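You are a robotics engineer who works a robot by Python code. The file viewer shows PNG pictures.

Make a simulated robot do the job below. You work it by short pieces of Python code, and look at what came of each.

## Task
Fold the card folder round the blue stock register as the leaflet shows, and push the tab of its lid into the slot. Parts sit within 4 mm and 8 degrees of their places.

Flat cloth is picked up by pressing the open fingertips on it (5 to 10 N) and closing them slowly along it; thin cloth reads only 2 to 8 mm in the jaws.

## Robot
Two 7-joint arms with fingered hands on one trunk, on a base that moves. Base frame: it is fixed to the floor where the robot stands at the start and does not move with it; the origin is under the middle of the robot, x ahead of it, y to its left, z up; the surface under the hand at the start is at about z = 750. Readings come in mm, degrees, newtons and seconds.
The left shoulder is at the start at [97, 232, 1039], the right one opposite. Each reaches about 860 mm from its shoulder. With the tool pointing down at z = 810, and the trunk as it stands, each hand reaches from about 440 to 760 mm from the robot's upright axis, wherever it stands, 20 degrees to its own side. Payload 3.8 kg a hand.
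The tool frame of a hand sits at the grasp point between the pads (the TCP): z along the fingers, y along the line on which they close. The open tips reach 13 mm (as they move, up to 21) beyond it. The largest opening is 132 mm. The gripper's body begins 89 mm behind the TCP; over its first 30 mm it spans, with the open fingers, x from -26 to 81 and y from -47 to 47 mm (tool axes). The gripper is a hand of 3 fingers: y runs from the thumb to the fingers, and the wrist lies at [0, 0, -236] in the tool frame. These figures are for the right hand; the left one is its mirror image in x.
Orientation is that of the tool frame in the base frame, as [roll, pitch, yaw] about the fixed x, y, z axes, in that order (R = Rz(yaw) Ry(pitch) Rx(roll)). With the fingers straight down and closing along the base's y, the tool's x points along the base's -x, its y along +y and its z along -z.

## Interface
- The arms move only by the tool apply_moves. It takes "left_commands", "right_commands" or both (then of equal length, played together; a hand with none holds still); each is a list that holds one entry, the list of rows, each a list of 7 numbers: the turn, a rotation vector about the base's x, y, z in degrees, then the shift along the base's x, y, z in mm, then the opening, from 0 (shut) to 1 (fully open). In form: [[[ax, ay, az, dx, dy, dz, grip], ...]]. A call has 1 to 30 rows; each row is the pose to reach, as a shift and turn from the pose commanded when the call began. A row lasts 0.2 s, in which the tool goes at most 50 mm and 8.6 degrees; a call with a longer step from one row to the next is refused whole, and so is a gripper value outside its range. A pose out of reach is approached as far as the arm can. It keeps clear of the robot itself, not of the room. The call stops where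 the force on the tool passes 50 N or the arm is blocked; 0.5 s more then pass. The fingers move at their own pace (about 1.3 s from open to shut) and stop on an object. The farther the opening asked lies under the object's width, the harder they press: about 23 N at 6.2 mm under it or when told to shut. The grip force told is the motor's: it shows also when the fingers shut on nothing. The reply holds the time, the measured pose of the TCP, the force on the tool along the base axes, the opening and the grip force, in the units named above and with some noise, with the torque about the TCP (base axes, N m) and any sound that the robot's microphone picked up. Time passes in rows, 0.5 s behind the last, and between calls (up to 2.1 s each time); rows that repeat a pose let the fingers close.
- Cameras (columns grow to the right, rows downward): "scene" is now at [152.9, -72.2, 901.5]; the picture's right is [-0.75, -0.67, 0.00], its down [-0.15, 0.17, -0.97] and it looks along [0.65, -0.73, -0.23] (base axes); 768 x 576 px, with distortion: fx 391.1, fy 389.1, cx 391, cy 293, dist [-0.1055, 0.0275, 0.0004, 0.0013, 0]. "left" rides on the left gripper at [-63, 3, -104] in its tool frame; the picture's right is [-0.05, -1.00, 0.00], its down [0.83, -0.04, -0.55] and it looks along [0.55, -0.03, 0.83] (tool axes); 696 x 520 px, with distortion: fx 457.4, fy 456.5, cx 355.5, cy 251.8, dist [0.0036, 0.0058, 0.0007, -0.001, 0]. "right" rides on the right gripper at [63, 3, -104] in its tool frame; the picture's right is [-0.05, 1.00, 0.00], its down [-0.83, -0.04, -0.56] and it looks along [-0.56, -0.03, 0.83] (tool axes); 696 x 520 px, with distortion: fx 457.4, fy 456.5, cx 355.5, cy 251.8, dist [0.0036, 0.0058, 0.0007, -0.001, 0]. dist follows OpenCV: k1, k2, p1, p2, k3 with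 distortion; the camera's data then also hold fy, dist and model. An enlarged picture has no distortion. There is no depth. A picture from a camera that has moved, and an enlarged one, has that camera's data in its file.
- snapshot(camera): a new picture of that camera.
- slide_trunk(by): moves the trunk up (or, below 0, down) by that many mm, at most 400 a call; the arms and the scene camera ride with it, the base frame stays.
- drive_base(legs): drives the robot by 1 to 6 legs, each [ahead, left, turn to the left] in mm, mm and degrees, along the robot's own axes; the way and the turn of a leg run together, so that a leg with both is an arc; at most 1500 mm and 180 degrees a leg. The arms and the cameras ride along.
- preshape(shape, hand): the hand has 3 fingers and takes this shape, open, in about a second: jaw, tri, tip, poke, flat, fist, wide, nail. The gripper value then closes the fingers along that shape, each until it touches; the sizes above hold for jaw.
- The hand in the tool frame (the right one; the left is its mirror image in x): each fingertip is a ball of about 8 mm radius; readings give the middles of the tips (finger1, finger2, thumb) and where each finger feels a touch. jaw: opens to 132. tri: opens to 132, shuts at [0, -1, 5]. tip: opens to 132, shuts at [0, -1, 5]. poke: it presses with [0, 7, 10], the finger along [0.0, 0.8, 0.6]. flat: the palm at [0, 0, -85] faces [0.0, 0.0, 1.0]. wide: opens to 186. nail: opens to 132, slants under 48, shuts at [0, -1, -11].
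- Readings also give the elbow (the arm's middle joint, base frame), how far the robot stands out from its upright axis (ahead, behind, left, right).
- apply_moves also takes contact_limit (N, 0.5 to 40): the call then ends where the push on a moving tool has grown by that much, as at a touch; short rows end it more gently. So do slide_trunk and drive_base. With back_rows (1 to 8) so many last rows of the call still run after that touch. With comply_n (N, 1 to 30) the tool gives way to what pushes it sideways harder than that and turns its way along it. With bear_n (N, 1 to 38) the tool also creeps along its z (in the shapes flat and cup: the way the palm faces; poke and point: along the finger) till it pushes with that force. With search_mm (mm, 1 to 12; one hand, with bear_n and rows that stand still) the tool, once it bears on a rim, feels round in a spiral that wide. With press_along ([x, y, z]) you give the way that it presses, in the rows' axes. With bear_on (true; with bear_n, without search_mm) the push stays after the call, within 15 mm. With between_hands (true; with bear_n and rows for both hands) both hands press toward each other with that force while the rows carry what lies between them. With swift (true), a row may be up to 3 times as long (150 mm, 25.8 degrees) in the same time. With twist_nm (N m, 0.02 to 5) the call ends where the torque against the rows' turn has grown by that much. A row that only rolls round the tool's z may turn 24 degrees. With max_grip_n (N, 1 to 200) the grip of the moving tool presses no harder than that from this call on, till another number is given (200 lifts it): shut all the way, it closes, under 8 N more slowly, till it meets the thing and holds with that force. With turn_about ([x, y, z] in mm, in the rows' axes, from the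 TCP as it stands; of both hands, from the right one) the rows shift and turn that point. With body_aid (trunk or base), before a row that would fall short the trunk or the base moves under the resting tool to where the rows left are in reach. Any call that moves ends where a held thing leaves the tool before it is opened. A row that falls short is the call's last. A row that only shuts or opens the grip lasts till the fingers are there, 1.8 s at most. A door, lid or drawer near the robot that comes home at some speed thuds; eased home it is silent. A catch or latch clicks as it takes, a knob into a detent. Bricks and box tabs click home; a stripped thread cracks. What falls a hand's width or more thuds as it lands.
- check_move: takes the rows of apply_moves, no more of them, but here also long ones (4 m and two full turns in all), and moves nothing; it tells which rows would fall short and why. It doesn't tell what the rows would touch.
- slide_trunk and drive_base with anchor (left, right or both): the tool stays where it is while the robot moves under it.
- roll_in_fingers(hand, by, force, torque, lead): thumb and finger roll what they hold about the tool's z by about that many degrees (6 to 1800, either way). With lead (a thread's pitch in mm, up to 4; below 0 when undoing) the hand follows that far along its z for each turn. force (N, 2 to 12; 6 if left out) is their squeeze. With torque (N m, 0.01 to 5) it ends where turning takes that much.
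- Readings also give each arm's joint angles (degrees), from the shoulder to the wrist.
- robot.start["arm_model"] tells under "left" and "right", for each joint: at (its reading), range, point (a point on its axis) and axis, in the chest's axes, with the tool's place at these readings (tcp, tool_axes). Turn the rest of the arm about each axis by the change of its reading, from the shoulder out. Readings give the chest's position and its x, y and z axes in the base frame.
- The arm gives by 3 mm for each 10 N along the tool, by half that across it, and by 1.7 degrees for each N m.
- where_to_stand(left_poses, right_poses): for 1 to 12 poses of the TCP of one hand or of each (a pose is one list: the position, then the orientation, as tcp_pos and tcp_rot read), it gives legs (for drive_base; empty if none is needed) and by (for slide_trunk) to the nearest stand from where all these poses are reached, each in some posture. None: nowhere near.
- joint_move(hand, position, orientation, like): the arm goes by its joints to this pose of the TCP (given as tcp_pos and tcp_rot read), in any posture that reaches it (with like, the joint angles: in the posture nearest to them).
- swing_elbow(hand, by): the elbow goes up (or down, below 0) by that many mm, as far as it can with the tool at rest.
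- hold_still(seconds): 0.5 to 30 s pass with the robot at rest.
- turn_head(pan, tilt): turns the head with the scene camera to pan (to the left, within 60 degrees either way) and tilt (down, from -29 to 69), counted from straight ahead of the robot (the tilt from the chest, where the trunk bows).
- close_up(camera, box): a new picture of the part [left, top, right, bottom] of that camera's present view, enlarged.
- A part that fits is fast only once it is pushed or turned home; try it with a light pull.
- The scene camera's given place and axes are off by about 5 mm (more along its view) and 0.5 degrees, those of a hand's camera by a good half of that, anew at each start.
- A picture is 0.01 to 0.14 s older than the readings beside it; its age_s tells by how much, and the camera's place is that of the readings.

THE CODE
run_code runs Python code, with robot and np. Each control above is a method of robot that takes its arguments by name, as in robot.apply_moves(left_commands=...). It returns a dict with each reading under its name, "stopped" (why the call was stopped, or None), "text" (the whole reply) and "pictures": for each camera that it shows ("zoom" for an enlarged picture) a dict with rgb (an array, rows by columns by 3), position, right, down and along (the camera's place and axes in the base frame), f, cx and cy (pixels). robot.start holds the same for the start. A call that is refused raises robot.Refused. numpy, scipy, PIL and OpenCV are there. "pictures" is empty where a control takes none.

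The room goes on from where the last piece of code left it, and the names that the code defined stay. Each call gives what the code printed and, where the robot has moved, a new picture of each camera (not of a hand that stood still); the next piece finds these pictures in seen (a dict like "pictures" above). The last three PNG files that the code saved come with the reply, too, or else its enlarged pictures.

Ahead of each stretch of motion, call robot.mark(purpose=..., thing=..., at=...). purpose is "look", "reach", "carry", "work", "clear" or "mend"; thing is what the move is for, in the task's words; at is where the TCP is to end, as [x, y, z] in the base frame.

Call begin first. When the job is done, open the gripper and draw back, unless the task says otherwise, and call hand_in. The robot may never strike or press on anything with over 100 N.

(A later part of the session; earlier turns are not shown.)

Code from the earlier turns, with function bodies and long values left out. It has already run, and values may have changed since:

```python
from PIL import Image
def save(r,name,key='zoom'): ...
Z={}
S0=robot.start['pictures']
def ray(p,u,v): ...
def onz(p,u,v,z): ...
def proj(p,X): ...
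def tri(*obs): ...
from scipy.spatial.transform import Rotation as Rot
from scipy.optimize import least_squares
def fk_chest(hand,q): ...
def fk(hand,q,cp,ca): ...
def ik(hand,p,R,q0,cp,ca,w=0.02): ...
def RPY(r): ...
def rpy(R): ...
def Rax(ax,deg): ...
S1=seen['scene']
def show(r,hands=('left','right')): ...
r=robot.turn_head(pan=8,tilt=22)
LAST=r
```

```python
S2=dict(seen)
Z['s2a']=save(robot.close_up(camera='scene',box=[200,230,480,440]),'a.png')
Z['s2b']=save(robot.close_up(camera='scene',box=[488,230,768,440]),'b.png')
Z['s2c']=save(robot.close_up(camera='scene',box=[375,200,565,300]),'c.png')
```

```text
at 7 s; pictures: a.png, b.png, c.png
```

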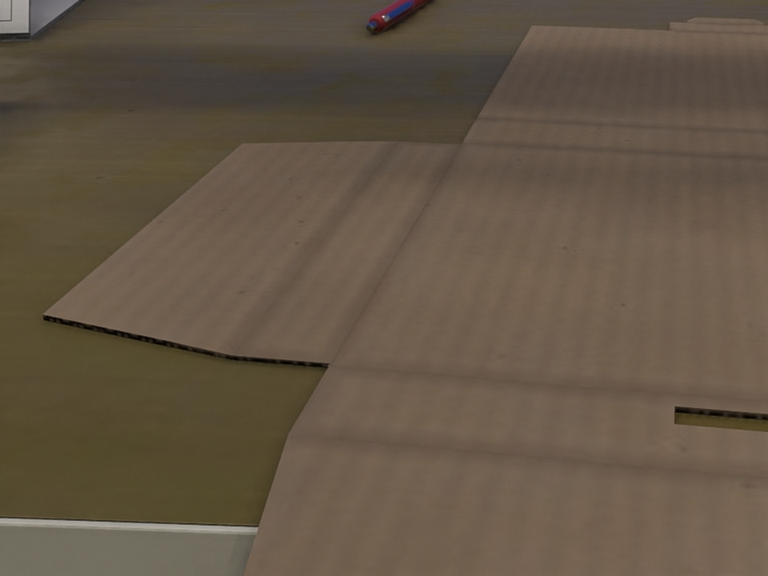

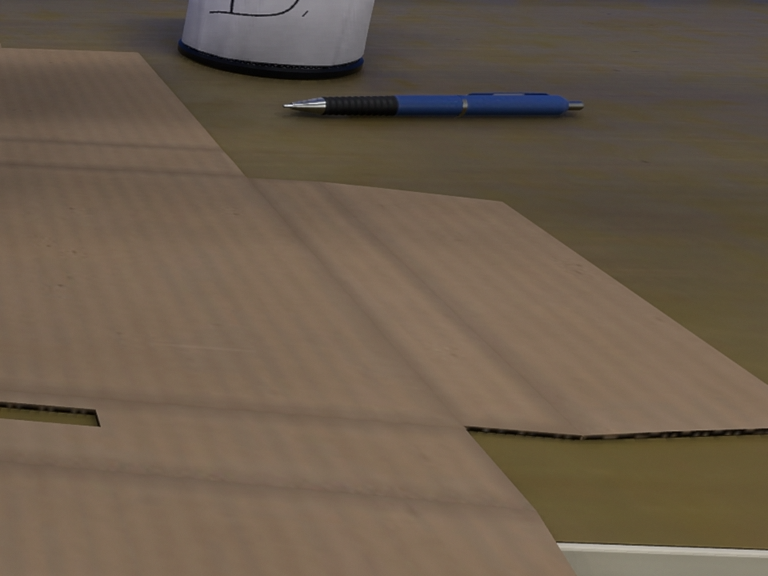

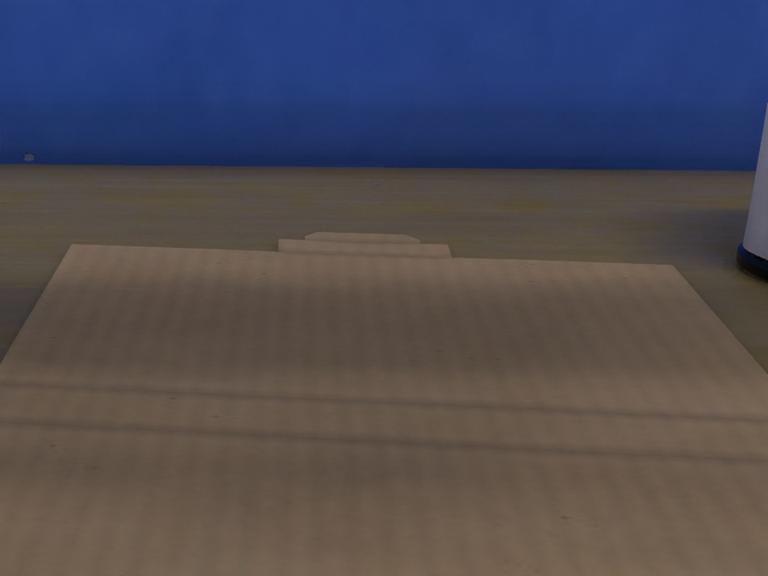

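```python
Z['l2a']=save(robot.close_up(camera='left',box=[125,0,485,200]),'a.png')
Z['s2d']=save(robot.close_up(camera='scene',box=[0,170,240,350]),'b.png')
Z['s2e']=save(robot.close_up(camera='scene',box=[425,215,505,260]),'c.png')
```

```text
at 7 s; pictures: a.png, b.png, c.png
```

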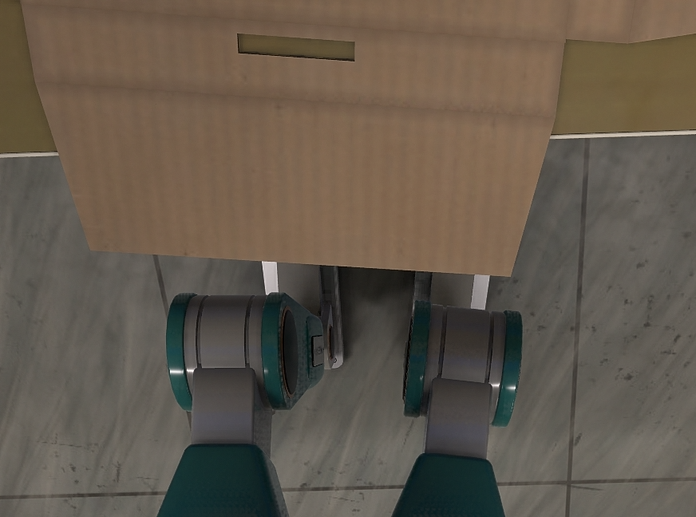

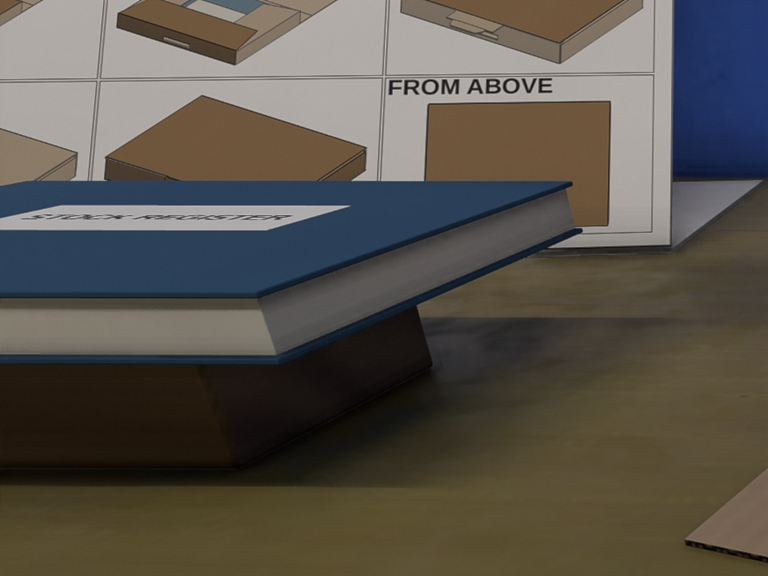

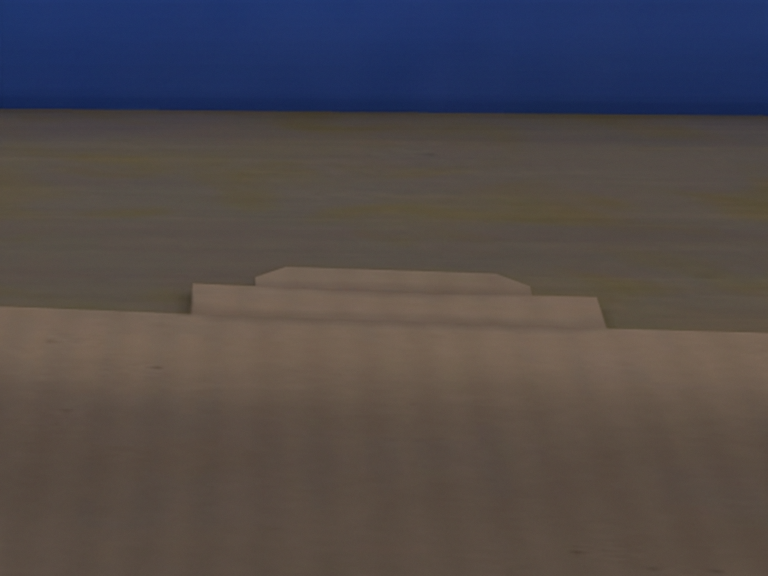

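```python
def corr(p,d):
    q=dict(p);A=np.stack([p['right'],p['down'],p['along']],1).astype(float)
    U,_,Vt=np.linalg.svd(A);A=U@Vt
    q['position']=np.array(p['position'])+A@d[:3]
    B=A@Rot.from_rotvec(np.radians(d[3:])).as_matrix()
    q['right'],q['down'],q['along']=B[:,0],B[:,1],B[:,2];return q
P0=dict(zt=750,cx=333,cy=-676,yaw=-25.4,hd=81,hw=109,ws=25,fs=60,ts=12,hl=2,hr=2,hl2=.5,wf=29,ff=75,tf=8,hf=0,wb=30,ll=165,hlid=0,s0=7,s1=14,sw=23,tw=30,tl=20,th=1,gw=20,gm=6,gl=12,gt=15,gh=2,
        bx=497,by=-303,byaw=-17.5,bz=812,bd=73,bw=104,bt=20,ld=17.5,lw=50,lo=5)
def cardpts(P):
    g=type('o',(),P)
    hd,hw=g.hd,g.hw;e=hd+g.wb+g.ll
    L=dict(b=(-hd,hw,0),b2=(-hd,hw+g.ws,g.hl2),a=(-hd+g.ts,hw+g.ws+g.fs,g.hl),c=(hd-g.ts,hw+g.ws+g.fs,g.hl),d=(hd,hw,0),
      h=(-hd,-hw,0),h2=(-hd,-hw-g.ws,g.hl2),i=(-hd+g.ts,-hw-g.ws-g.fs,g.hr),j=(hd-g.ts,-hw-g.ws-g.fs,g.hr),k=(hd,-hw,0),
      LL=(e,hw,g.hlid),LR=(e,-hw,g.hlid),FL=(-hd-g.wf-g.ff,hw-g.tf,g.hf),FR=(-hd-g.wf-g.ff,-hw+g.tf,g.hf),f2=(-hd-g.wf,hw,0),f2r=(-hd-g.wf,-hw,0),
      sfl=(-hd-g.s0,g.sw,0),snl=(-hd-g.s1,g.sw,0),sfr=(-hd-g.s0,-g.sw,0),snr=(-hd-g.s1,-g.sw,0),
      tbl=(e,g.tw,g.hlid),tbr=(e,-g.tw,g.hlid),ttl=(e+g.tl,g.tw,g.th),ttr=(e+g.tl,-g.tw,g.th),
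      gbl=(e+g.tl,g.gw,g.th),gbr=(e+g.tl,-g.gw,g.th),gml=(e+g.tl+g.gm,g.gw,g.th+(g.gh-g.th)*g.gm/g.gl),gmr=(e+g.tl+g.gm,-g.gw,g.th+(g.gh-g.th)*g.gm/g.gl),gtl=(e+g.tl+g.gl,g.gt,g.gh),gtr=(e+g.tl+g.gl,-g.gt,g.gh),
      wbl=(hd+g.wb,hw,0),wbr=(hd+g.wb,-hw,0))
    Rc=Rax([0,0,1],g.yaw);o=np.array([g.cx,g.cy,g.zt+1.5])
    out={k:o+Rc@np.array(v) for k,v in L.items()}
    B=dict(Bnr=(-g.bd,-g.bw,0),Bnrb=(-g.bd,-g.bw,-g.bt),Bfr=(g.bd,-g.bw,0),Bfrb=(g.bd,-g.bw,-g.bt),Bfl=(g.bd,g.bw,0),Bnl=(-g.bd,g.bw,0),
      Lnr=(g.lo-g.ld,-g.lw,0),Lfr=(g.lo+g.ld,-g.lw,0),Lfl=(g.lo+g.ld,g.lw,0),Lnl=(g.lo-g.ld,g.lw,0))
    Rb=Rax([0,0,1],g.byaw);o=np.array([g.bx,g.by,g.bz])
    out.update({k:o+Rb@np.array(v) for k,v in B.items()});return out
OBS=[('right',Z['r1'],1,dict(b=(364,173),b2=(432,199),a=(572,285),d=(300,506),f2=(377,92),sfl=(121,59),snl=(121,39))),
('right',S0['right'],1,dict(c=(241,267),LL=(122,381))),
('right',Z['r2'],1.5,dict(Bnr=(152,69),Bnrb=(149,45),Bfr=(41,382),Bfrb=(42,349),Bfl=(517,468),Lnr=(232,254),Lfr=(200,325),Lfl=(440,372),Lnl=(482,306))),
('scene',Z['s1'],2,dict(Bnr=(716,221),Bnrb=(715,271),Bfr=(545,160),Bfl=(50,210),Bnl=(88,312),Lnr=(513,202),Lfr=(479,186),Lfl=(228,213),Lnl=(247,234))),
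('scene',Z['e'],1.5,dict(b=(314,323),FL=(493,379),FR=(719,326))),
('scene',Z['g'],2,dict(a=(390,371),c=(23,192),d=(288,143))),
('scene',Z['h'],2,dict(c=(149,451),d=(416,400),LL=(57,264),LR=(598,217),ttl=(229,236),tbl=(257,245),ttr=(389,222),tbr=(416,231),gml=(245,227),gmr=(351,222),gtr=(331,219))),
('scene',Z['i'],2,dict(h=(391,234),h2=(442,225),i=(519,196),j=(131,113),FL=(248,460),sfl=(96,293),snl=(112,299),sfr=(216,273),snr=(238,279))),
('scene',Z['s2a'],1.5,dict(b=(328,364),b2=(231,355),a=(43,316),c=(242,144),d=(462,143),LL=(531,26),f2=(288,436),sfl=(675,407),snl=(675,424),wbl=(476,118))),
('scene',Z['s2b'],1.5,dict(LR=(139,53),h=(466,427),h2=(584,436),j=(503,202),k=(246,177),f2r=(534,511),sfr=(97,409),snr=(101,427),wbr=(221,149))),
('scene',Z['s2c'],1.5,dict(LL=(72,244),LR=(673,265))),
('scene',Z['s2d'],2,dict(Bnr=(259,294),Bnrb=(278,362),Bfr=(572,182),Bfrb=(582,232),a=(686,541),Lfr=(351,206),Lnr=(289,231))),
('scene',Z['s2e'],2.5,dict(tbl=(190,314),ttl=(193,284),tbr=(607,328),ttr=(597,297),gbl=(256,285),gml=(256,277),gtl=(287,267),gtr=(498,274),gmr=(529,286),gbr=(532,295))),
('scene',S2['scene'],1,dict(FL=(273,486),FR=(752,536))),
('right',S2['right'],1,dict(i=(597,184),j=(565,306),LR=(600,431))),
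('left',Z['l2a'],1.2,dict(h=(566,39),h2=(633,42),FL=(90,250),FR=(512,276),f2=(35,80),f2r=(557,111),sfl=(237,33),snl=(237,53),sfr=(355,42),snr=(355,61)))]
CN=['scene','right','left']
def bundle(OBS,P0,pri={}):
    ks=list(P0);x0=np.r_[[P0[k] for k in ks],np.zeros(18)]
    sg=np.r_[[pri.get(k,50) for k in ks],[3,3,4,.35,.35,.35],[1.8,1.8,2.4,.2,.2,.2]*2]
    def f(x,rep=False):
        P=dict(zip(ks,x));pts=cardpts(P);D=x[len(ks):].reshape(3,6);res=[]
        for cam,p,s,o in OBS:
            q=corr(p,D[CN.index(cam)]);nm=list(o)
            e=proj(q,[pts[n] for n in nm])-np.array([o[n] for n in nm])
            res.append(e.ravel()/s)
            if rep: print(cam,{n:tuple(np.round(v,1).tolist()) for n,v in zip(nm,e) if np.linalg.norm(v)>2*s})
        return np.r_[np.concatenate(res),(x-x0)/sg]
    s=least_squares(f,x0,loss='soft_l1');f(s.x,True)
    sd=np.sqrt(np.diag(np.linalg.inv(s.jac.T@s.jac)))
    print({k:(round(float(v),1),round(float(e),1)) for k,v,e in zip(ks,s.x,sd)})
    D=s.x[len(ks):].reshape(3,6);print(D)
    return dict(zip(ks,s.x)),dict(zip(CN,D))
P,CAM=bundle(OBS,P0,dict(zt=3))
```

```text
right {'f2': (0.4, 2.0)}
right {}
right {'Bfl': (-10.2, -2.7)}
scene {'Bfl': (7.7, -1.2), 'Bnl': (8.3, -1.7), 'Lfr': (-4.3, 1.4), 'Lfl': (-5.0, 2.2)}
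scene {}
scene {}
scene {}
scene {'snl': (6.2, 1.5)}
scene {}
scene {}
scene {}
scene {'Lnr': (-21.3, -0.0)}
scene {}
scene {}
right {}
left {'h2': (-3.2, 0.8), 'f2r': (0.0, 4.6)}
{'zt': (750.4, 1.6), 'cx': (330.7, 0.9), 'cy': (-677.4, 0.7), 'yaw': (-25.2, 0.1), 'hd': (81.1, 0.3), 'hw': (110.2, 0.2), 'ws': (26.2, 0.3), 'fs': (59.6, 0.3), 'ts': (12.7, 0.3), 'hl': (-0.4, 0.3), 'hr': (-0.2, 0.5), 'hl2': (0.1, 0.3), 'wf': (29.1, 0.4), 'ff': (70.1, 0.5), 'tf': (12.2, 0.3), 'hf': (0.1, 0.3), 'wb': (32.2, 1.4), 'll': (165.8, 1.5), 'hlid': (-0.3, 0.4), 's0': (6.3, 0.3), 's1': (13.0, 0.3), 'sw': (24.0, 0.2), 'tw': (32.0, 0.2), 'tl': (19.1, 1.5), 'th': (-0.1, 0.5), 'gw': (21.8, 0.2), 'gm': (6.2, 1.4), 'gl': (11.9, 1.9), 'gt': (17.0, 0.3), 'gh': (0.3, 0.5), 'bx': (496.9, 0.8), 'by': (-300.2, 0.8), 'byaw': (-17.4, 0.2), 'bz': (814.7, 1.6), 'bd': (73.4, 0.5), 'bw': (102.6, 0.5), 'bt': (18.3, 0.5), 'ld': (17.8, 0.4), 'lw': (50.4, 0.4), 'lo': (11.5, 0.7)}
[[-7.47 -4.93 -4.56  0.22 -0.01  0.03]
 [-0.4  -0.48  0.03  0.26 -0.1   0.  ]
 [-0.15 -0.11  2.84 -0.03 -0.05 -0.05]]
at 7 s; pictures: none, as the robot has not moved
```

```python
from PIL import ImageDraw
def crop(p,box,k,name,step=20,marks=None,lines=None):
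    im=Image.fromarray(p['rgb']).crop(box).resize(((box[2]-box[0])*k,(box[3]-box[1])*k),Image.BICUBIC)
    d=ImageDraw.Draw(im)
    if step:
        for x in range((box[0]//step+1)*step,box[2],step):
            X=(x-box[0]+.5)*k;d.line([X,0,X,6],fill='yellow');d.text((X-8,7),str(x),fill='yellow')
            for y in range((box[1]//step+1)*step,box[3],step):
                Y=(y-box[1]+.5)*k;d.ellipse([X-1,Y-1,X+1,Y+1],fill='yellow')
        for y in range((box[1]//step+1)*step,box[3],step):
            Y=(y-box[1]+.5)*k;d.text((2,Y-5),str(y),fill='yellow')
    T=lambda m:((m[0]-box[0]+.5)*k,(m[1]-box[1]+.5)*k)
    for m in (marks if marks is not None else []):
        X,Y=T(m);d.line([X-4,Y,X+4,Y],fill='red');d.line([X,Y-4,X,Y+4],fill='red')
    for l in (lines or []): d.line([T(m) for m in l],fill='lime')
    im.save(name)
crop(Z['b'],(110,80,570,330),3,'a.png')
crop(Z['l4'],(70,75,660,370),2,'b.png')
crop(Z['a'],(90,120,590,345),3,'c.png')
```

```text
at 7 s; pictures: a.png, b.png, c.png
```

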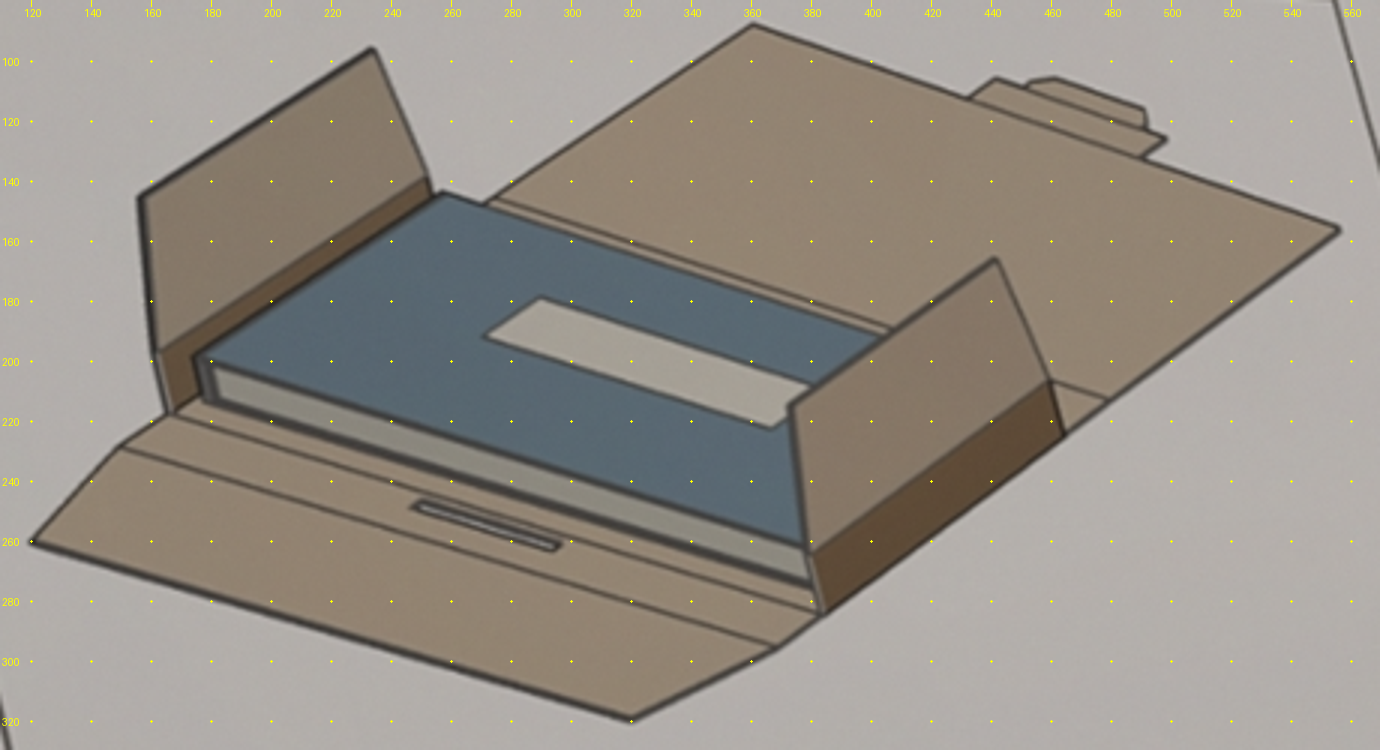

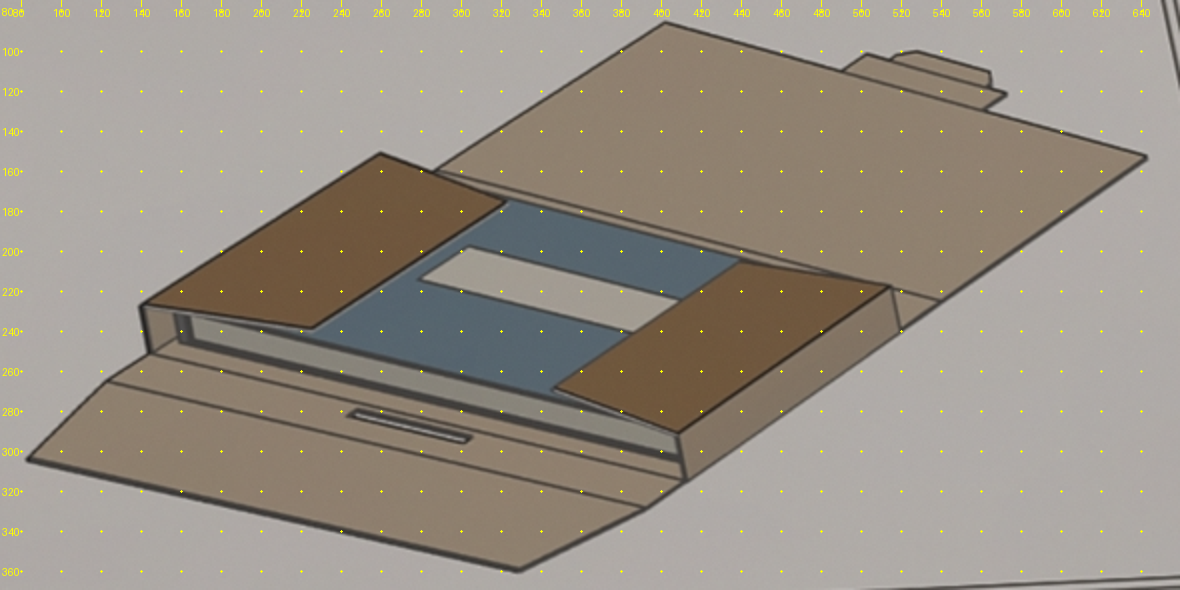

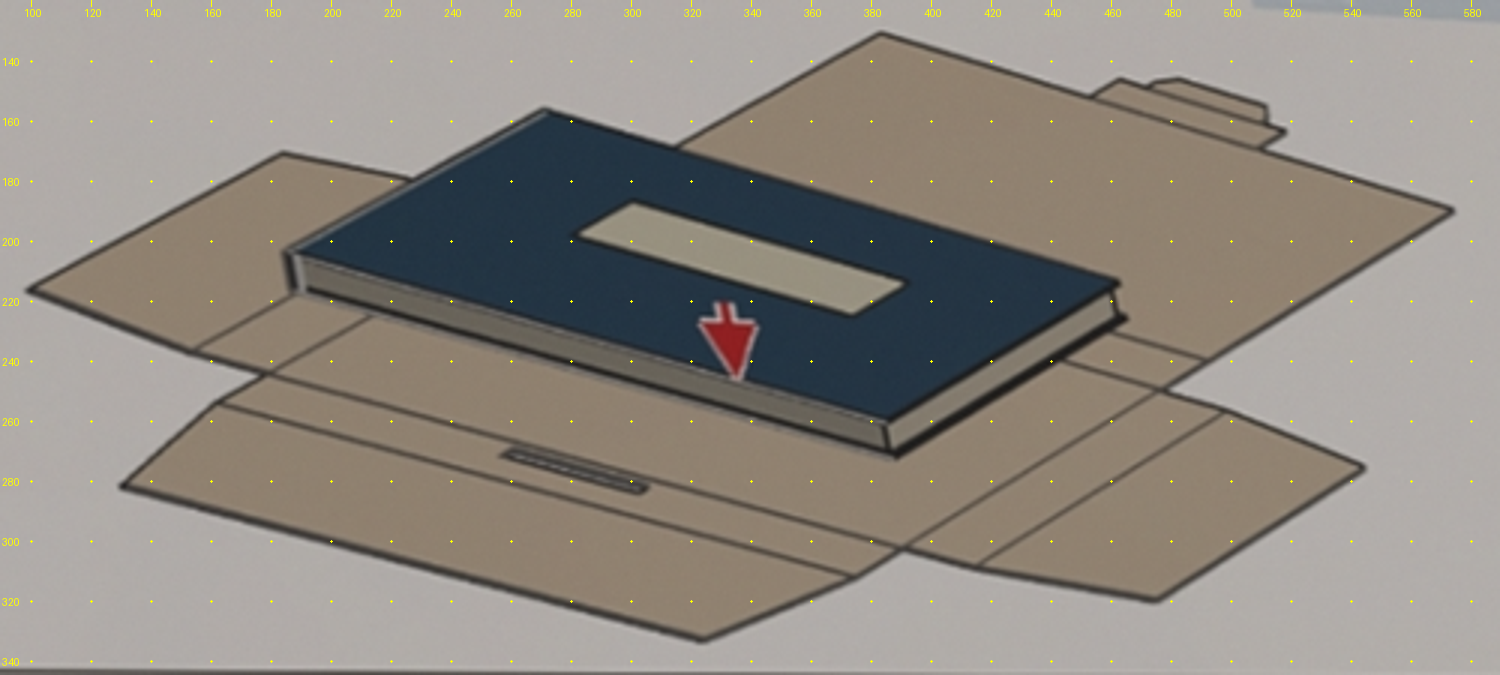

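```python
hd,hw,ws,fs,ts,wf,ff,tf,wb,ll=81.1,110.2,26.2,59.6,12.7,29.1,70.1,12.2,31.5,166
def cv(x,y): return (x/3+110-.5,y/3+80-.5)
pts=[((hd+wb+ll,hw,0),cv(752,24)),((hd+wb+ll,-hw,0),cv(1340,230)),((-hd-wf-ff,hw-tf,0),cv(32,541)),((-hd-wf-ff,-hw+tf,0),cv(633,719)),
((-hd-wf,hw,0),cv(120,446)),((-hd-wf,-hw,0),cv(778,648)),((-hd,-hw,0),cv(822,614)),((-hd,hw,0),cv(170,414)),((hd,-hw,0),cv(1064,435)),((hd+wb,-hw,0),cv(1110,399)),((hd+wb,hw,0),cv(492,198)),
((-hd,hw,ws),cv(159,351)),((hd,hw,ws),cv(427,177)),((-hd+ts,hw,ws+fs),cv(141,197)),((hd-ts,hw,ws+fs),cv(373,48)),
((-hd,-hw,ws),cv(810,553)),((hd,-hw,ws),cv(1050,380)),((-hd+ts,-hw,ws+fs),cv(791,405)),((hd-ts,-hw,ws+fs),cv(996,258))]
A=[]
for X,(u,v) in pts:
    X=np.r_[np.array(X)/100,1];u=(u-300)/100;v=(v-200)/100
    A+=[np.r_[X,0,0,0,0,-u*X],np.r_[0,0,0,0,X,-v*X]]
M=np.linalg.svd(np.array(A))[2][-1].reshape(3,4)
def pj(X):
    w=M@np.r_[np.array(X)/100,1];return w[:2]/w[2]*100+[300,200]
print(np.array([pj(X)-uv for X,uv in pts]).T)
def back(uv,z): return least_squares(lambda x:pj([x[0],x[1],z])-uv,[0,0]).x
print('near-left bottom',back(cv(203,402),0))
for z in (18,20,22):
    print(z,'nl',back(cv(194,356),z),'fl',back(cv(443,192),z),'front edge',back(cv(804,549),z),'back edge',back(cv(880,339),z),'label',back(cv(485,336),z),back(cv(540,297),z),back(cv(772,428),z))
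print('bottom edge',back(cv(812,589),0),back(cv(500,495),0))
```

```text
[[-0.03  0.08  0.76 -0.16 -0.11  0.09  0.37  0.09  0.18 -0.06  0.39 -1.31  0.04  0.5  -0.29 -0.77 -0.25  0.41  0.07]
 [ 0.61 -0.08  0.23 -0.11  0.45 -0.19  0.03 -0.13 -0.11  0.67  0.11  0.12 -1.61 -0.2   0.44  0.44 -1.05  0.01  0.36]]
near-left bottom [-68.2 106.8]
18 nl [-65.91 107.61] fl [ 82.73 107.32] front edge [-67.78 -99.98] back edge [ 80.38 -46.99] label [ 1.95 48.56] [37.04 49.06] [  1.68 -51.01]
20 nl [-68.53 105.77] fl [ 80.12 105.48] front edge [ -70.39 -101.81] back edge [ 77.77 -48.82] label [-0.66 46.72] [34.42 47.23] [ -0.93 -52.84]
22 nl [-71.14 103.94] fl [ 77.5  103.65] front edge [ -73.01 -103.64] back edge [ 75.15 -50.65] label [-3.28 44.89] [31.81 45.4 ] [ -3.55 -54.68]
bottom edge [-67.63 -98.98] [-69.02   7.99]
at 7 s; pictures: none, as the robot has not moved
```

```python
from scipy.spatial.transform import Slerp
from scipy.interpolate import PchipInterpolator
CARD=dict(o=np.array([330.7,-677.4,0]),yaw=-25.2)
ZT=750.4
def C(u,v,z): return CARD['o']+Rax([0,0,1],CARD['yaw'])@np.array([u,v,z],float)
def toC(p): return Rax([0,0,1],-CARD['yaw'])@(np.array(p,float)-CARD['o'])
def vecC(p): return Rax([0,0,1],-CARD['yaw'])@np.array(p,float)
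def RC(yaw,*tilts):
    R=RPY([180,0,yaw])
    for ax,deg in tilts: R=Rax(ax,deg)@R
    return Rax([0,0,1],CARD['yaw'])@R
def pose(h,r=None):
    r=r or LAST; return np.array(r[h+'_tcp_pos'],float),RPY(r[h+'_tcp_rot'])
GR=dict(left=1.0,right=1.0)
def path(h,wps,vmax,wmax,n=None,ease=True):
    p0,R0=pose(h);Ps=[p0];Rs=[R0];Gs=[GR[h]]
    for w in wps:
        Ps.append(np.array(w[0],float) if w[0] is not None else Ps[-1]);Rs.append(w[1] if len(w)>1 and w[1] is not None else Rs[-1]);Gs.append(w[2] if len(w)>2 and w[2] is not None else Gs[-1])
    s=[0]
    for i in range(1,len(Ps)):
        s.append(s[-1]+max(np.linalg.norm(Ps[i]-Ps[i-1])/vmax,np.degrees(Rot.from_matrix(Rs[i]@Rs[i-1].T).magnitude())/wmax,1e-3))
    s=np.array(s);N=n or int(np.ceil(s[-1]+(2 if ease else 0)))
    w=np.ones(N)
    if ease and N>=4: w[[0,-1]]=.33;w[[1,-2]]=.7
    t=np.minimum(np.cumsum(w)/w.sum()*s[-1],s[-1])
    PP=np.stack([np.interp(t,s,np.array(Ps)[:,k]) for k in range(3)],1)
    RR=Slerp(s,Rot.from_matrix(Rs))(t);G=np.interp(t,s,Gs)
    return [np.r_[np.degrees((RR[i]*Rot.from_matrix(R0).inv()).as_rotvec()),PP[i]-p0,np.clip(G[i],0,1)].round(3).tolist() for i in range(N)]
def mkrows(left=None,right=None,vmax=42,wmax=7.5,hold=0,ease=True):
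    W={h:w for h,w in(('left',left),('right',right)) if w}
    N=max(len(path(h,w,vmax,wmax,ease=ease)) for h,w in W.items())
    out={}
    for h,w in W.items():
        rows=path(h,w,vmax,wmax,N,ease);out[h+'_commands']=[rows+[rows[-1]]*hold]
    return out
def go(left=None,right=None,vmax=42,wmax=7.5,hold=0,ease=True,check=False,**kw):
    global LAST
    a=mkrows(left,right,vmax,wmax,hold,ease)
    if check:
        print(len(list(a.values())[0][0]),'rows:',robot.check_move(**a)['text'][-600:]);return
    r=robot.apply_moves(**a,**kw);LAST=r
    for k,v in a.items(): GR[k.split('_')[0]]=v[0][-1][6]
    rep(r,[k.split('_')[0] for k in a]);return r
def tips(h,r=None):
    r=r or LAST;p,R=pose(h,r);return np.array([toC(p+R@np.array(t)) for t in r[h+'_fingertips']])
def rep(r,hands=('left','right')):
    print('stopped:',r['stopped'],'| t',r['clock'])
    for h in hands:
        p,R=pose(h,r)
        print(h,'C',toC(p).round(1),'rpyC',rpy(Rax([0,0,1],-CARD['yaw'])@R).round(1),'F_C',vecC(r[h+'_contact_force']).round(1),'T_C',vecC(r[h+'_ft_torque']).round(2),'open',r[h+'_opening'],'gf',r[h+'_grip_force'],r[h+'_shape'])
        print('   tipsC',tips(h,r).round(1).tolist(),'tool',r[h+'_fingertips'],'q',np.round(r[h+'_joint angles']).tolist())
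    std=('tcp_pos','tcp_rot','contact_force','ft_torque','opening','grip_force','shape','fingertips','joint angles','elbow')
    for l in r['text'].split('\n'):
        if l.startswith(('clock','trunk travel','robot x','stands out','chest ','head pan','at ')): continue
        if any(l.startswith(h+'_'+s+':') for h in('left','right') for s in std): continue
        print('  >',l)
BOOK=np.array([497.5,-298.3,805]);RB=RPY([180,0,270-17.4])
robot.mark(purpose='reach',thing='blue stock register',at=list(BOOK+[0,0,60]))
LAST=robot.preshape(shape='wide',hand='left');rep(LAST,['left'])
wp=[(BOOK+[-40,-60,130],None,None),(BOOK+[0,0,60],RB,0.93)]
p0,R0=pose('left')
wp[0]=(wp[0][0],Rax([0,0,1],85)@R0,0.94)
go(left=wp,check=True)
```

```text
stopped: None | t 8.2
left C [-109.4  -63.6 1059.1] rpyC [-180.     0.1 -179.6] F_C [ 0.1 -1.1 -0.5] T_C [-0.    0.01 -0.01] open 186.0 gf 0.1 wide
   tipsC [[-98.2, 37.2, 1071.4], [-122.2, 37.8, 1071.0], [-108.5, -165.2, 1074.4]] tool [[-11.9, 100.8, -12.3], [12.1, 101.5, -11.9], [-0.2, -101.6, -15.3]] q [145.0, 32.0, -59.0, 90.0, -63.0, 109.0, 10.0]
16 rows: every row is in reach
left fingertips at the last pose, as now bent (base frame): [[405.0, -257.0, 877.0], [398.0, -280.0, 877.0], [595.0, -329.0, 880.0]]
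at 8 s; pictures: scene, left
```

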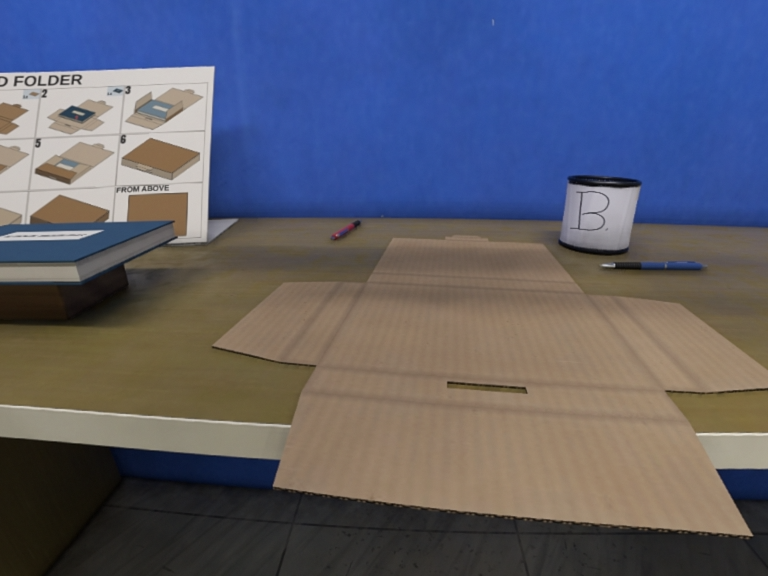

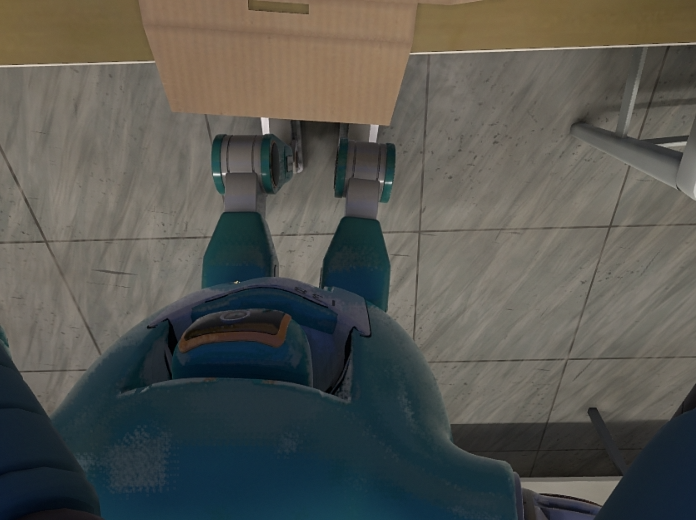

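```python
r=go(left=wp)
```

```text
stopped: None | t 11.9
left C [-10.6 414.8 863.9] rpyC [179.7  -0.2 -82.1] F_C [0.  0.2 0.1] T_C [ 0.   -0.03 -0.01] open 173.9 gf 0.0 wide
   tipsC [[-105.1, 413.5, 872.1], [-103.3, 390.2, 872.0], [84.5, 427.7, 873.9]] tool [[-11.6, 93.8, -7.7], [11.7, 95.2, -7.6], [0.4, -96.0, -10.5]] q [112.0, 103.0, -77.0, 108.0, -76.0, 87.0, 38.0]
  > left joints allow a turn about the tool's z of: [210.0, -130.0]
at 12 s; pictures: scene, left
```

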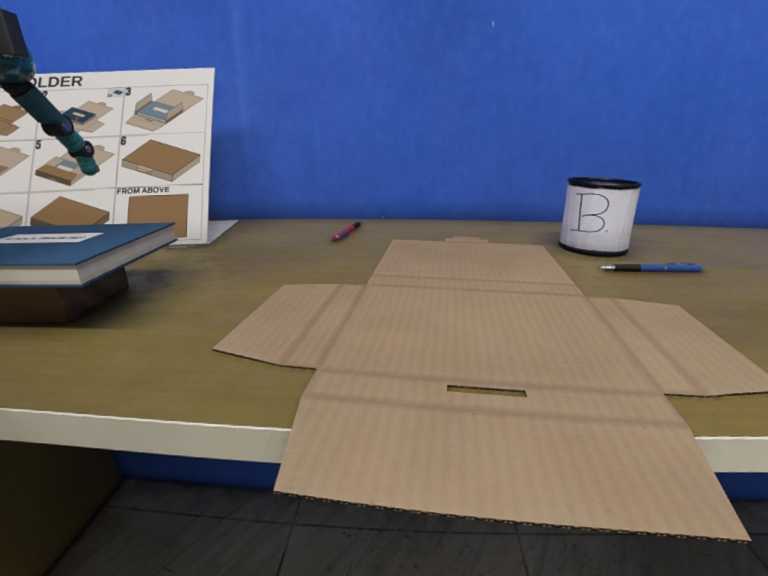

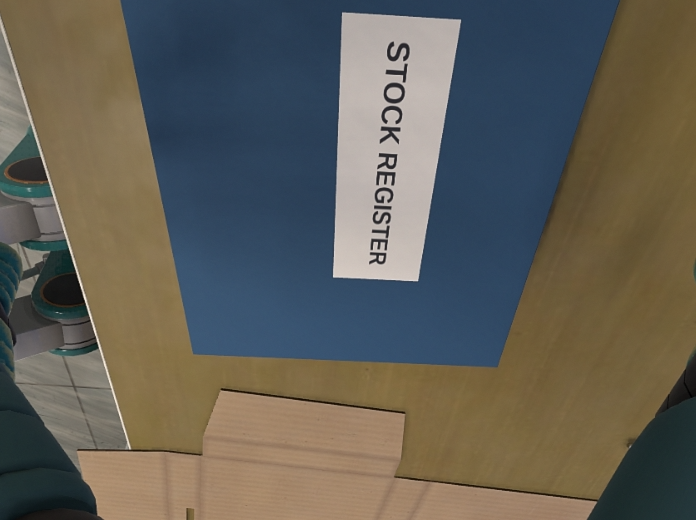

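```python
S3=dict(seen)
OBS.append(('left',S3['left'],.8,dict(Bnr=(193,354),Bfr=(498,367),Lnr=(333,277),Lfr=(419,281),Lnl=(342,12),Lfl=(461,19),a=(221,390),c=(405,413),b=(202,455),d=(396,478),FL=(78,451),f2=(165,452))))
_cp=cardpts
def cardpts(P):
    o=_cp(P);Rb=Rax([0,0,1],P['byaw'])
    for k in('Bfl','Bnl'): o[k]=o[k]+Rb@np.array([0,P['bex'],0])
    return o
P0['bex']=4
OBS[11][3].pop('Lnr',None)
P,CAM=bundle(OBS,P0,dict(zt=3))
```

```text
right {}
right {}
right {'Bfl': (-3.2, -0.3)}
scene {'Bfr': (-5.9, -0.2)}
scene {}
scene {'a': (-3.9, 1.3)}
scene {}
scene {'snl': (5.7, 1.5)}
scene {}
scene {'f2r': (3.1, -0.8)}
scene {}
scene {}
scene {}
scene {}
right {}
left {'h2': (-4.1, 1.2), 'f2r': (-0.5, 4.7)}
left {'Bnr': (-0.3, 1.6)}
{'zt': (750.4, 1.5), 'cx': (331.3, 0.6), 'cy': (-677.6, 0.4), 'yaw': (-25.2, 0.1), 'hd': (81.1, 0.2), 'hw': (110.3, 0.2), 'ws': (26.1, 0.3), 'fs': (59.6, 0.3), 'ts': (12.8, 0.3), 'hl': (-0.3, 0.3), 'hr': (-0.4, 0.5), 'hl2': (0.1, 0.3), 'wf': (29.1, 0.4), 'ff': (70.0, 0.4), 'tf': (12.2, 0.3), 'hf': (0.1, 0.3), 'wb': (32.2, 1.4), 'll': (165.9, 1.5), 'hlid': (-0.5, 0.4), 's0': (6.2, 0.3), 's1': (12.9, 0.3), 'sw': (24.1, 0.2), 'tw': (32.0, 0.2), 'tl': (19.0, 1.4), 'th': (-0.2, 0.4), 'gw': (21.8, 0.2), 'gm': (6.1, 1.3), 'gl': (11.9, 1.9), 'gt': (17.0, 0.3), 'gh': (0.2, 0.5), 'bx': (496.9, 0.4), 'by': (-301.8, 0.4), 'byaw': (-17.2, 0.1), 'bz': (814.9, 1.4), 'bd': (73.6, 0.3), 'bw': (100.6, 0.3), 'bt': (18.7, 0.4), 'ld': (17.9, 0.2), 'lw': (49.8, 0.2), 'lo': (10.6, 0.4), 'bex': (5.9, 0.8)}
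[[-7.25 -5.37 -4.08  0.19 -0.05  0.04]
 [-0.29 -0.25  0.86  0.25 -0.15 -0.05]
 [-0.45 -1.42  0.27 -0.24  0.03 -0.06]]
at 12 s; pictures: none, as the robot has not moved
```

```python
CARD['o']=np.array([331.3,-677.6,0])
BOOK=np.array([497.8,-298.9,805.5]);RB=RPY([180,0,270-17.2])
robot.mark(purpose='reach',thing='blue stock register',at=list(BOOK))
r=go(left=[(BOOK,RB,0.88)],vmax=25)
r=go(left=[(None,None,0.70)],ease=False,hold=2)
```

```text
stopped: None | t 13.3
left C [-11.  413.1 807.9] rpyC [-179.7   -0.2  -82.2] F_C [-0.1 -0.4 -0.3] T_C [-0.02 -0.01  0.  ] open 163.6 gf 0.1 wide
   tipsC [[-99.5, 412.6, 810.7], [-97.1, 389.4, 811.8], [77.3, 425.8, 813.4]] tool [[-11.5, 87.7, -3.3], [11.8, 88.4, -4.3], [-0.6, -89.3, -5.0]] q [105.0, 102.0, -80.0, 110.0, -80.0, 78.0, 40.0]
  > left joints allow a turn about the tool's z of: [210.0, -130.0]
stopped: None | t 14.7
left C [ -9.3 413.  808. ] rpyC [-179.6   -0.2  -82.2] F_C [-3.  -0.1  1.4] T_C [-0.03 -0.01  0.01] open 145.0 gf 23.2 wide
   tipsC [[-90.8, 413.9, 806.2], [-87.1, 390.7, 806.6], [72.1, 423.5, 808.2]] tool [[-11.9, 80.6, 1.2], [11.6, 80.1, 0.9], [0.7, -82.1, 0.4]] q [105.0, 102.0, -80.0, 110.0, -80.0, 78.0, 40.0]
  > left_mean force: [-1.03, 0.37, 1.42]
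  > left_touch: [[-12.2, 72.6, -8.2], [12.4, 73.5, -7.1], [0.1, -75.1, -6.9]]
  > right_mean force: [-0.04, 0.19, 0.01]
  > left joints allow a turn about the tool's z of: [210.0, -130.0]
at 15 s; pictures: scene, left
```

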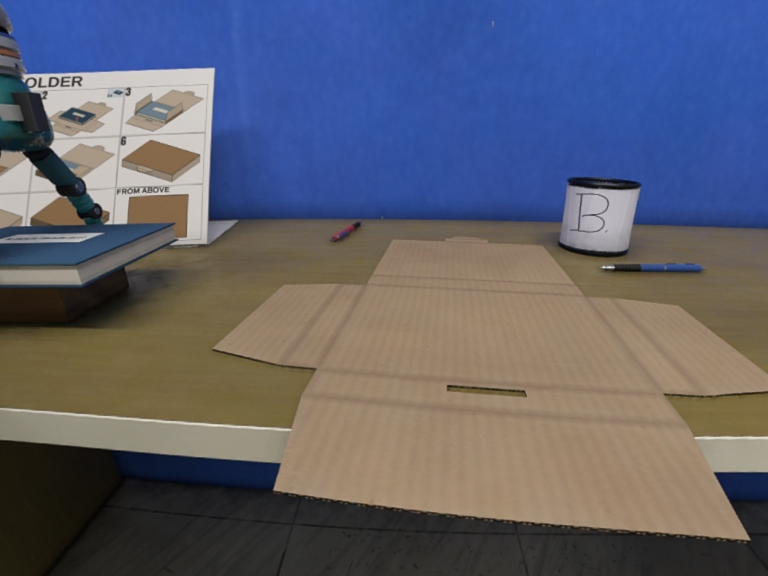

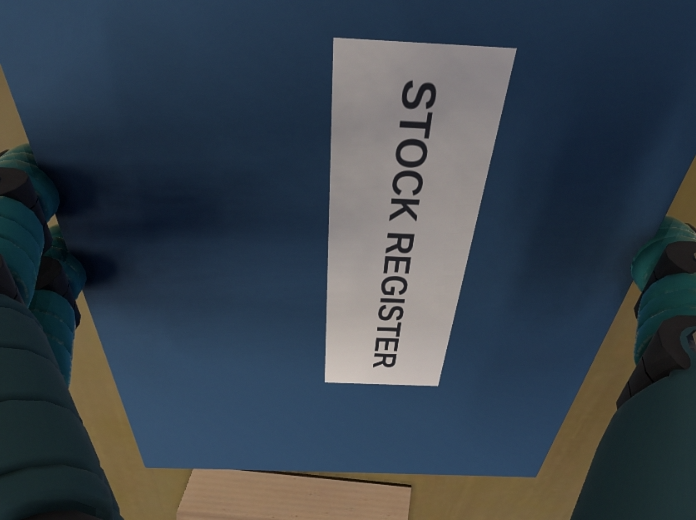

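```python
def cc(cam,p): return corr(p,CAM[cam])
q=cc('left',seen['left'])
pp={k:onz(q,*uv,814.9) for k,uv in dict(Bnr=(145,467),Bfr=(537,477),Lnr=(325,382),Lfr=(438,386),Lnl=(333,38),Lfl=(517,48)).items()}
ref=cardpts(P)
for k in pp: print(k,pp[k],pp[k]-ref[k])
sh=np.mean([pp[k]-ref[k] for k in pp],0);print(sh)
p,R=pose('left');bc=np.array([497.8,-298.9,814.9])+sh
off=Rax([0,0,1],17.2)@(p-bc);print('tcp from book top centre',off)
Rt=Rax([0,0,1],-25.2+17.2)@R
tgt=C(5+off[0],0+off[1],773)
robot.mark(purpose='carry',thing='blue stock register',at=list(tgt))
r=go(left=[(p+[0,0,28],None,None)],vmax=15,hold=2)
```

```text
Bnr [ 398.52 -376.18  814.9 ] [ 1.67 -0.09 -0.04]
Bfr [ 539.81 -421.29  814.9 ] [ 2.43 -1.59 -0.04]
Lnr [ 476.42 -348.    814.9 ] [ 1.27 -0.84 -0.04]
Lfr [ 510.79 -359.06  814.9 ] [ 1.41 -1.28 -0.04]
Lnl [ 506.31 -252.34  814.9 ] [ 1.63 -0.32 -0.04]
Lfl [ 540.85 -263.05  814.9 ] [ 1.95 -0.41 -0.04]
[ 1.73 -0.76 -0.04]
tcp from book top centre [-0.72 -0.48 -6.86]
stopped: None | t 16.1
left C [ -9.7 414.  835.5] rpyC [-179.7    0.4  -82.1] F_C [-0.6 -0.7 -4.2] T_C [-0.02  0.    0.  ] open 144.5 gf 22.9 wide
   tipsC [[-91.8, 415.4, 833.4], [-87.4, 391.5, 834.1], [71.7, 424.6, 835.5]] tool [[-12.7, 81.1, 1.8], [11.6, 80.1, 0.9], [0.7, -82.1, 0.4]] q [107.0, 103.0, -77.0, 110.0, -79.0, 83.0, 39.0]
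  > left_mean force: [-0.13, 0.2, -5.19]
  > left_touch: [[-12.2, 73.6, -6.9], [12.6, 72.7, -6.9], [0.1, -74.4, -5.8]]
  > right_mean force: [-0.29, 0.58, 0.06]
  > left joints allow a turn about the tool's z of: [210.0, -130.0]
at 16 s; pictures: scene, left
```

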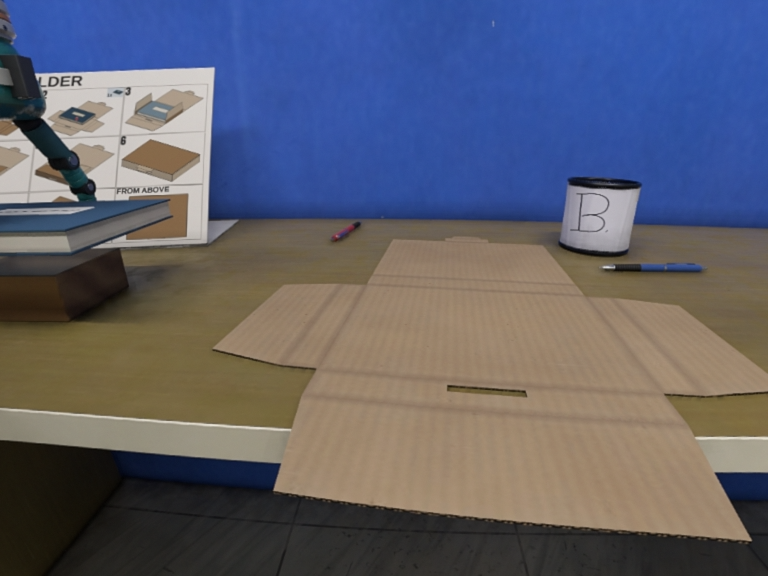

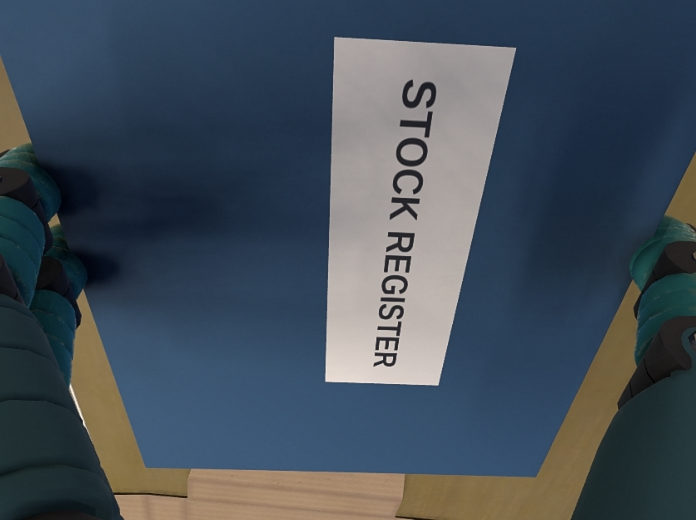

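```python
r=go(left=[(C(-3,220,830),None,None),(C(3,40,795),Rt,None),(tgt,Rt,None)],vmax=36,hold=2)
Z['p1']=save(robot.close_up(camera='scene',box=[290,230,690,420]),'a.png')
```

```text
stopped: None | t 19.4
left C [  4.9  -0.7 772.2] rpyC [-179.6   -0.5  -90.2] F_C [ 0.2  0.2 -3.8] T_C [-0.01 -0.    0.02] open 144.4 gf 23.3 wide
   tipsC [[-76.2, 12.3, 769.7], [-75.3, -12.0, 770.8], [87.0, -1.7, 772.4]] tool [[-12.7, 81.1, 1.8], [11.6, 80.1, 0.9], [0.7, -82.1, 0.4]] q [118.0, 40.0, -80.0, 98.0, -90.0, 84.0, 84.0]
  > left_mean force: [0.0, -0.26, -4.43]
  > left_touch: [[-11.8, 73.6, -7.1], [12.0, 73.0, -6.5], [0.5, -75.3, -5.9]]
  > right_mean force: [0.34, 0.17, 0.2]
  > left joints allow a turn about the tool's z of: [250.0, -80.0]
at 19 s; pictures: scene, left, a.png
```

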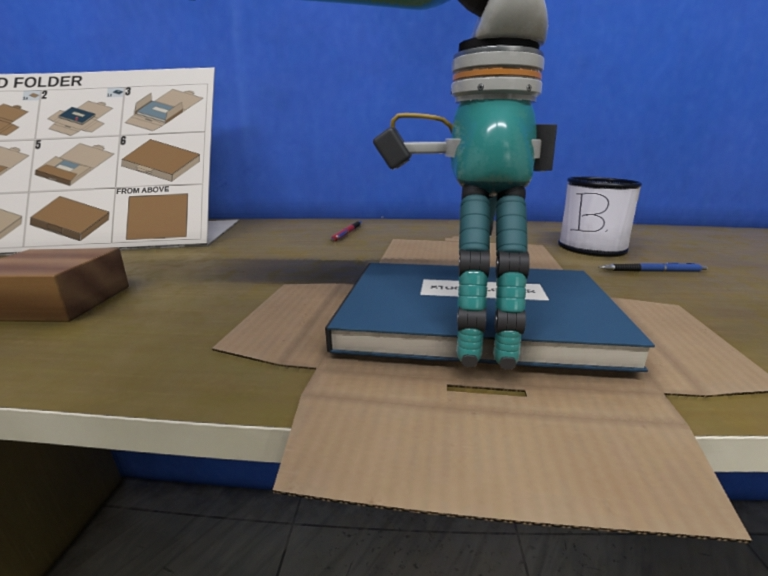

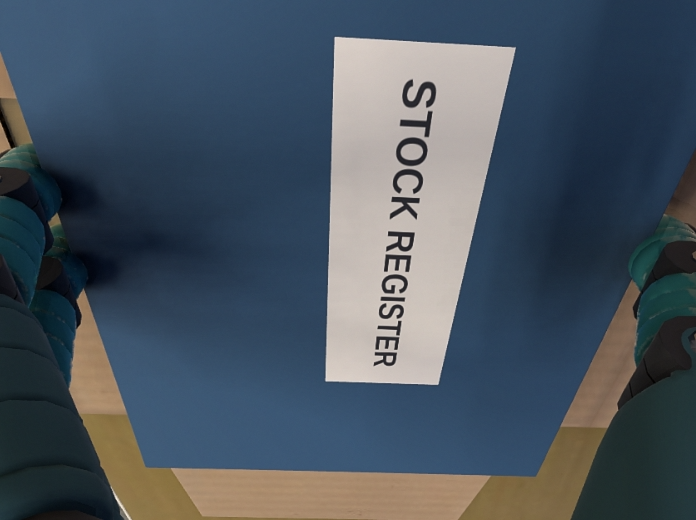

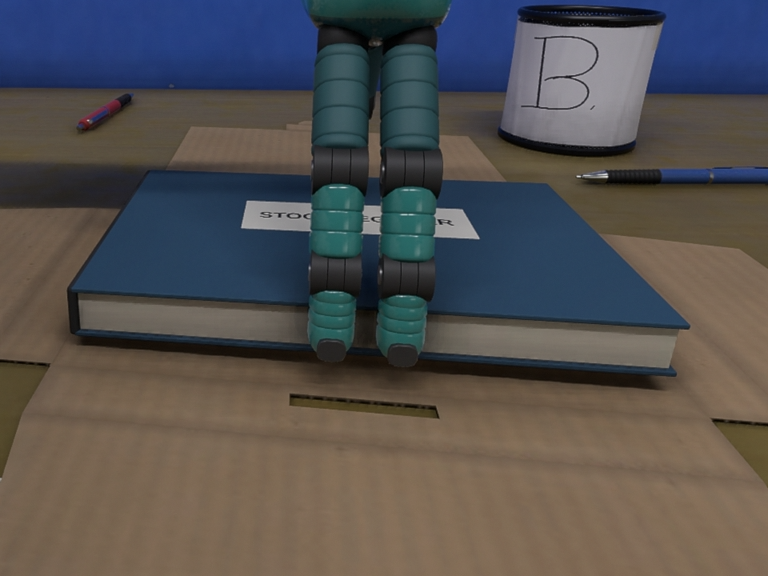

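```python
ql=cc('left',seen['left']);qs=cc('scene',Z['p1'])
print('Bnr',toC(tri((ql,146,467),(qs,690,326))[0]),tri((ql,146,467),(qs,690,326))[1])
print('Bfr',toC(tri((ql,537,477),(qs,549,185))[0]))
print('Lnl',toC(tri((ql,335,37),(qs,241,229))[0]),'Lfl',toC(tri((ql,516,47),(qs,247,201))[0]),'Lnr',toC(tri((ql,326,381),(qs,479,239))[0]))
for n,uv in dict(i=(202,516),).items(): print(n,toC(onz(ql,*uv,751.9)))
print('right edges',toC(onz(ql,100,414,751.9)),toC(onz(ql,590,428,751.9)))
for n,uv in dict(b=(49,363),h=(711,420),sfl=(290,394),snl=(289,406),sfr=(436,405),snr=(439,418)).items(): print(n,toC(onz(qs,*uv,751.9)))
for z in (778,779,780):
    print(z,[toC(onz(qs,*uv,z))[:2] for uv in [(68,289),(690,326),(549,185),(146,171)]])
print([toC(onz(qs,*uv,759.5))[:2] for uv in [(71,333),(677,376)]])
```

```text
Bnr [ -69.48 -103.42  779.3 ] [0.6, 0.6]
Bfr [  79.44 -105.63  778.5 ]
Lnl [ -2.54  47.43 777.1 ] Lfl [ 33.69  47.24 777.3 ] Lnr [ -3.09 -52.62 779.1 ]
i [ -69.44 -199.14  751.9 ]
right edges [-100.76 -111.55  751.9 ] [ 115.03 -113.31  751.9 ]
b [-80.65 111.22 751.9 ]
h [ -81.81 -110.13  751.9 ]
sfl [-87.18  23.91 751.9 ]
snl [-94.01  24.14 751.9 ]
sfr [-86.38 -24.11 751.9 ]
snr [-93.42 -23.86 751.9 ]
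778 [array([-71.62, 105.14]), array([ -67.93, -104.04]), array([  78.  , -104.67]), array([ 71.71, 105.5 ])]
779 [array([-73.52, 104.49]), array([ -69.86, -102.91]), array([  74.83, -103.53]), array([ 68.59, 104.84])]
780 [array([-75.41, 103.84]), array([ -71.78, -101.78]), array([  71.66, -102.39]), array([ 65.47, 104.18])]
[array([-71.24, 105.31]), array([ -69.05, -103.97])]
at 19 s; pictures: none, as the robot has not moved
```

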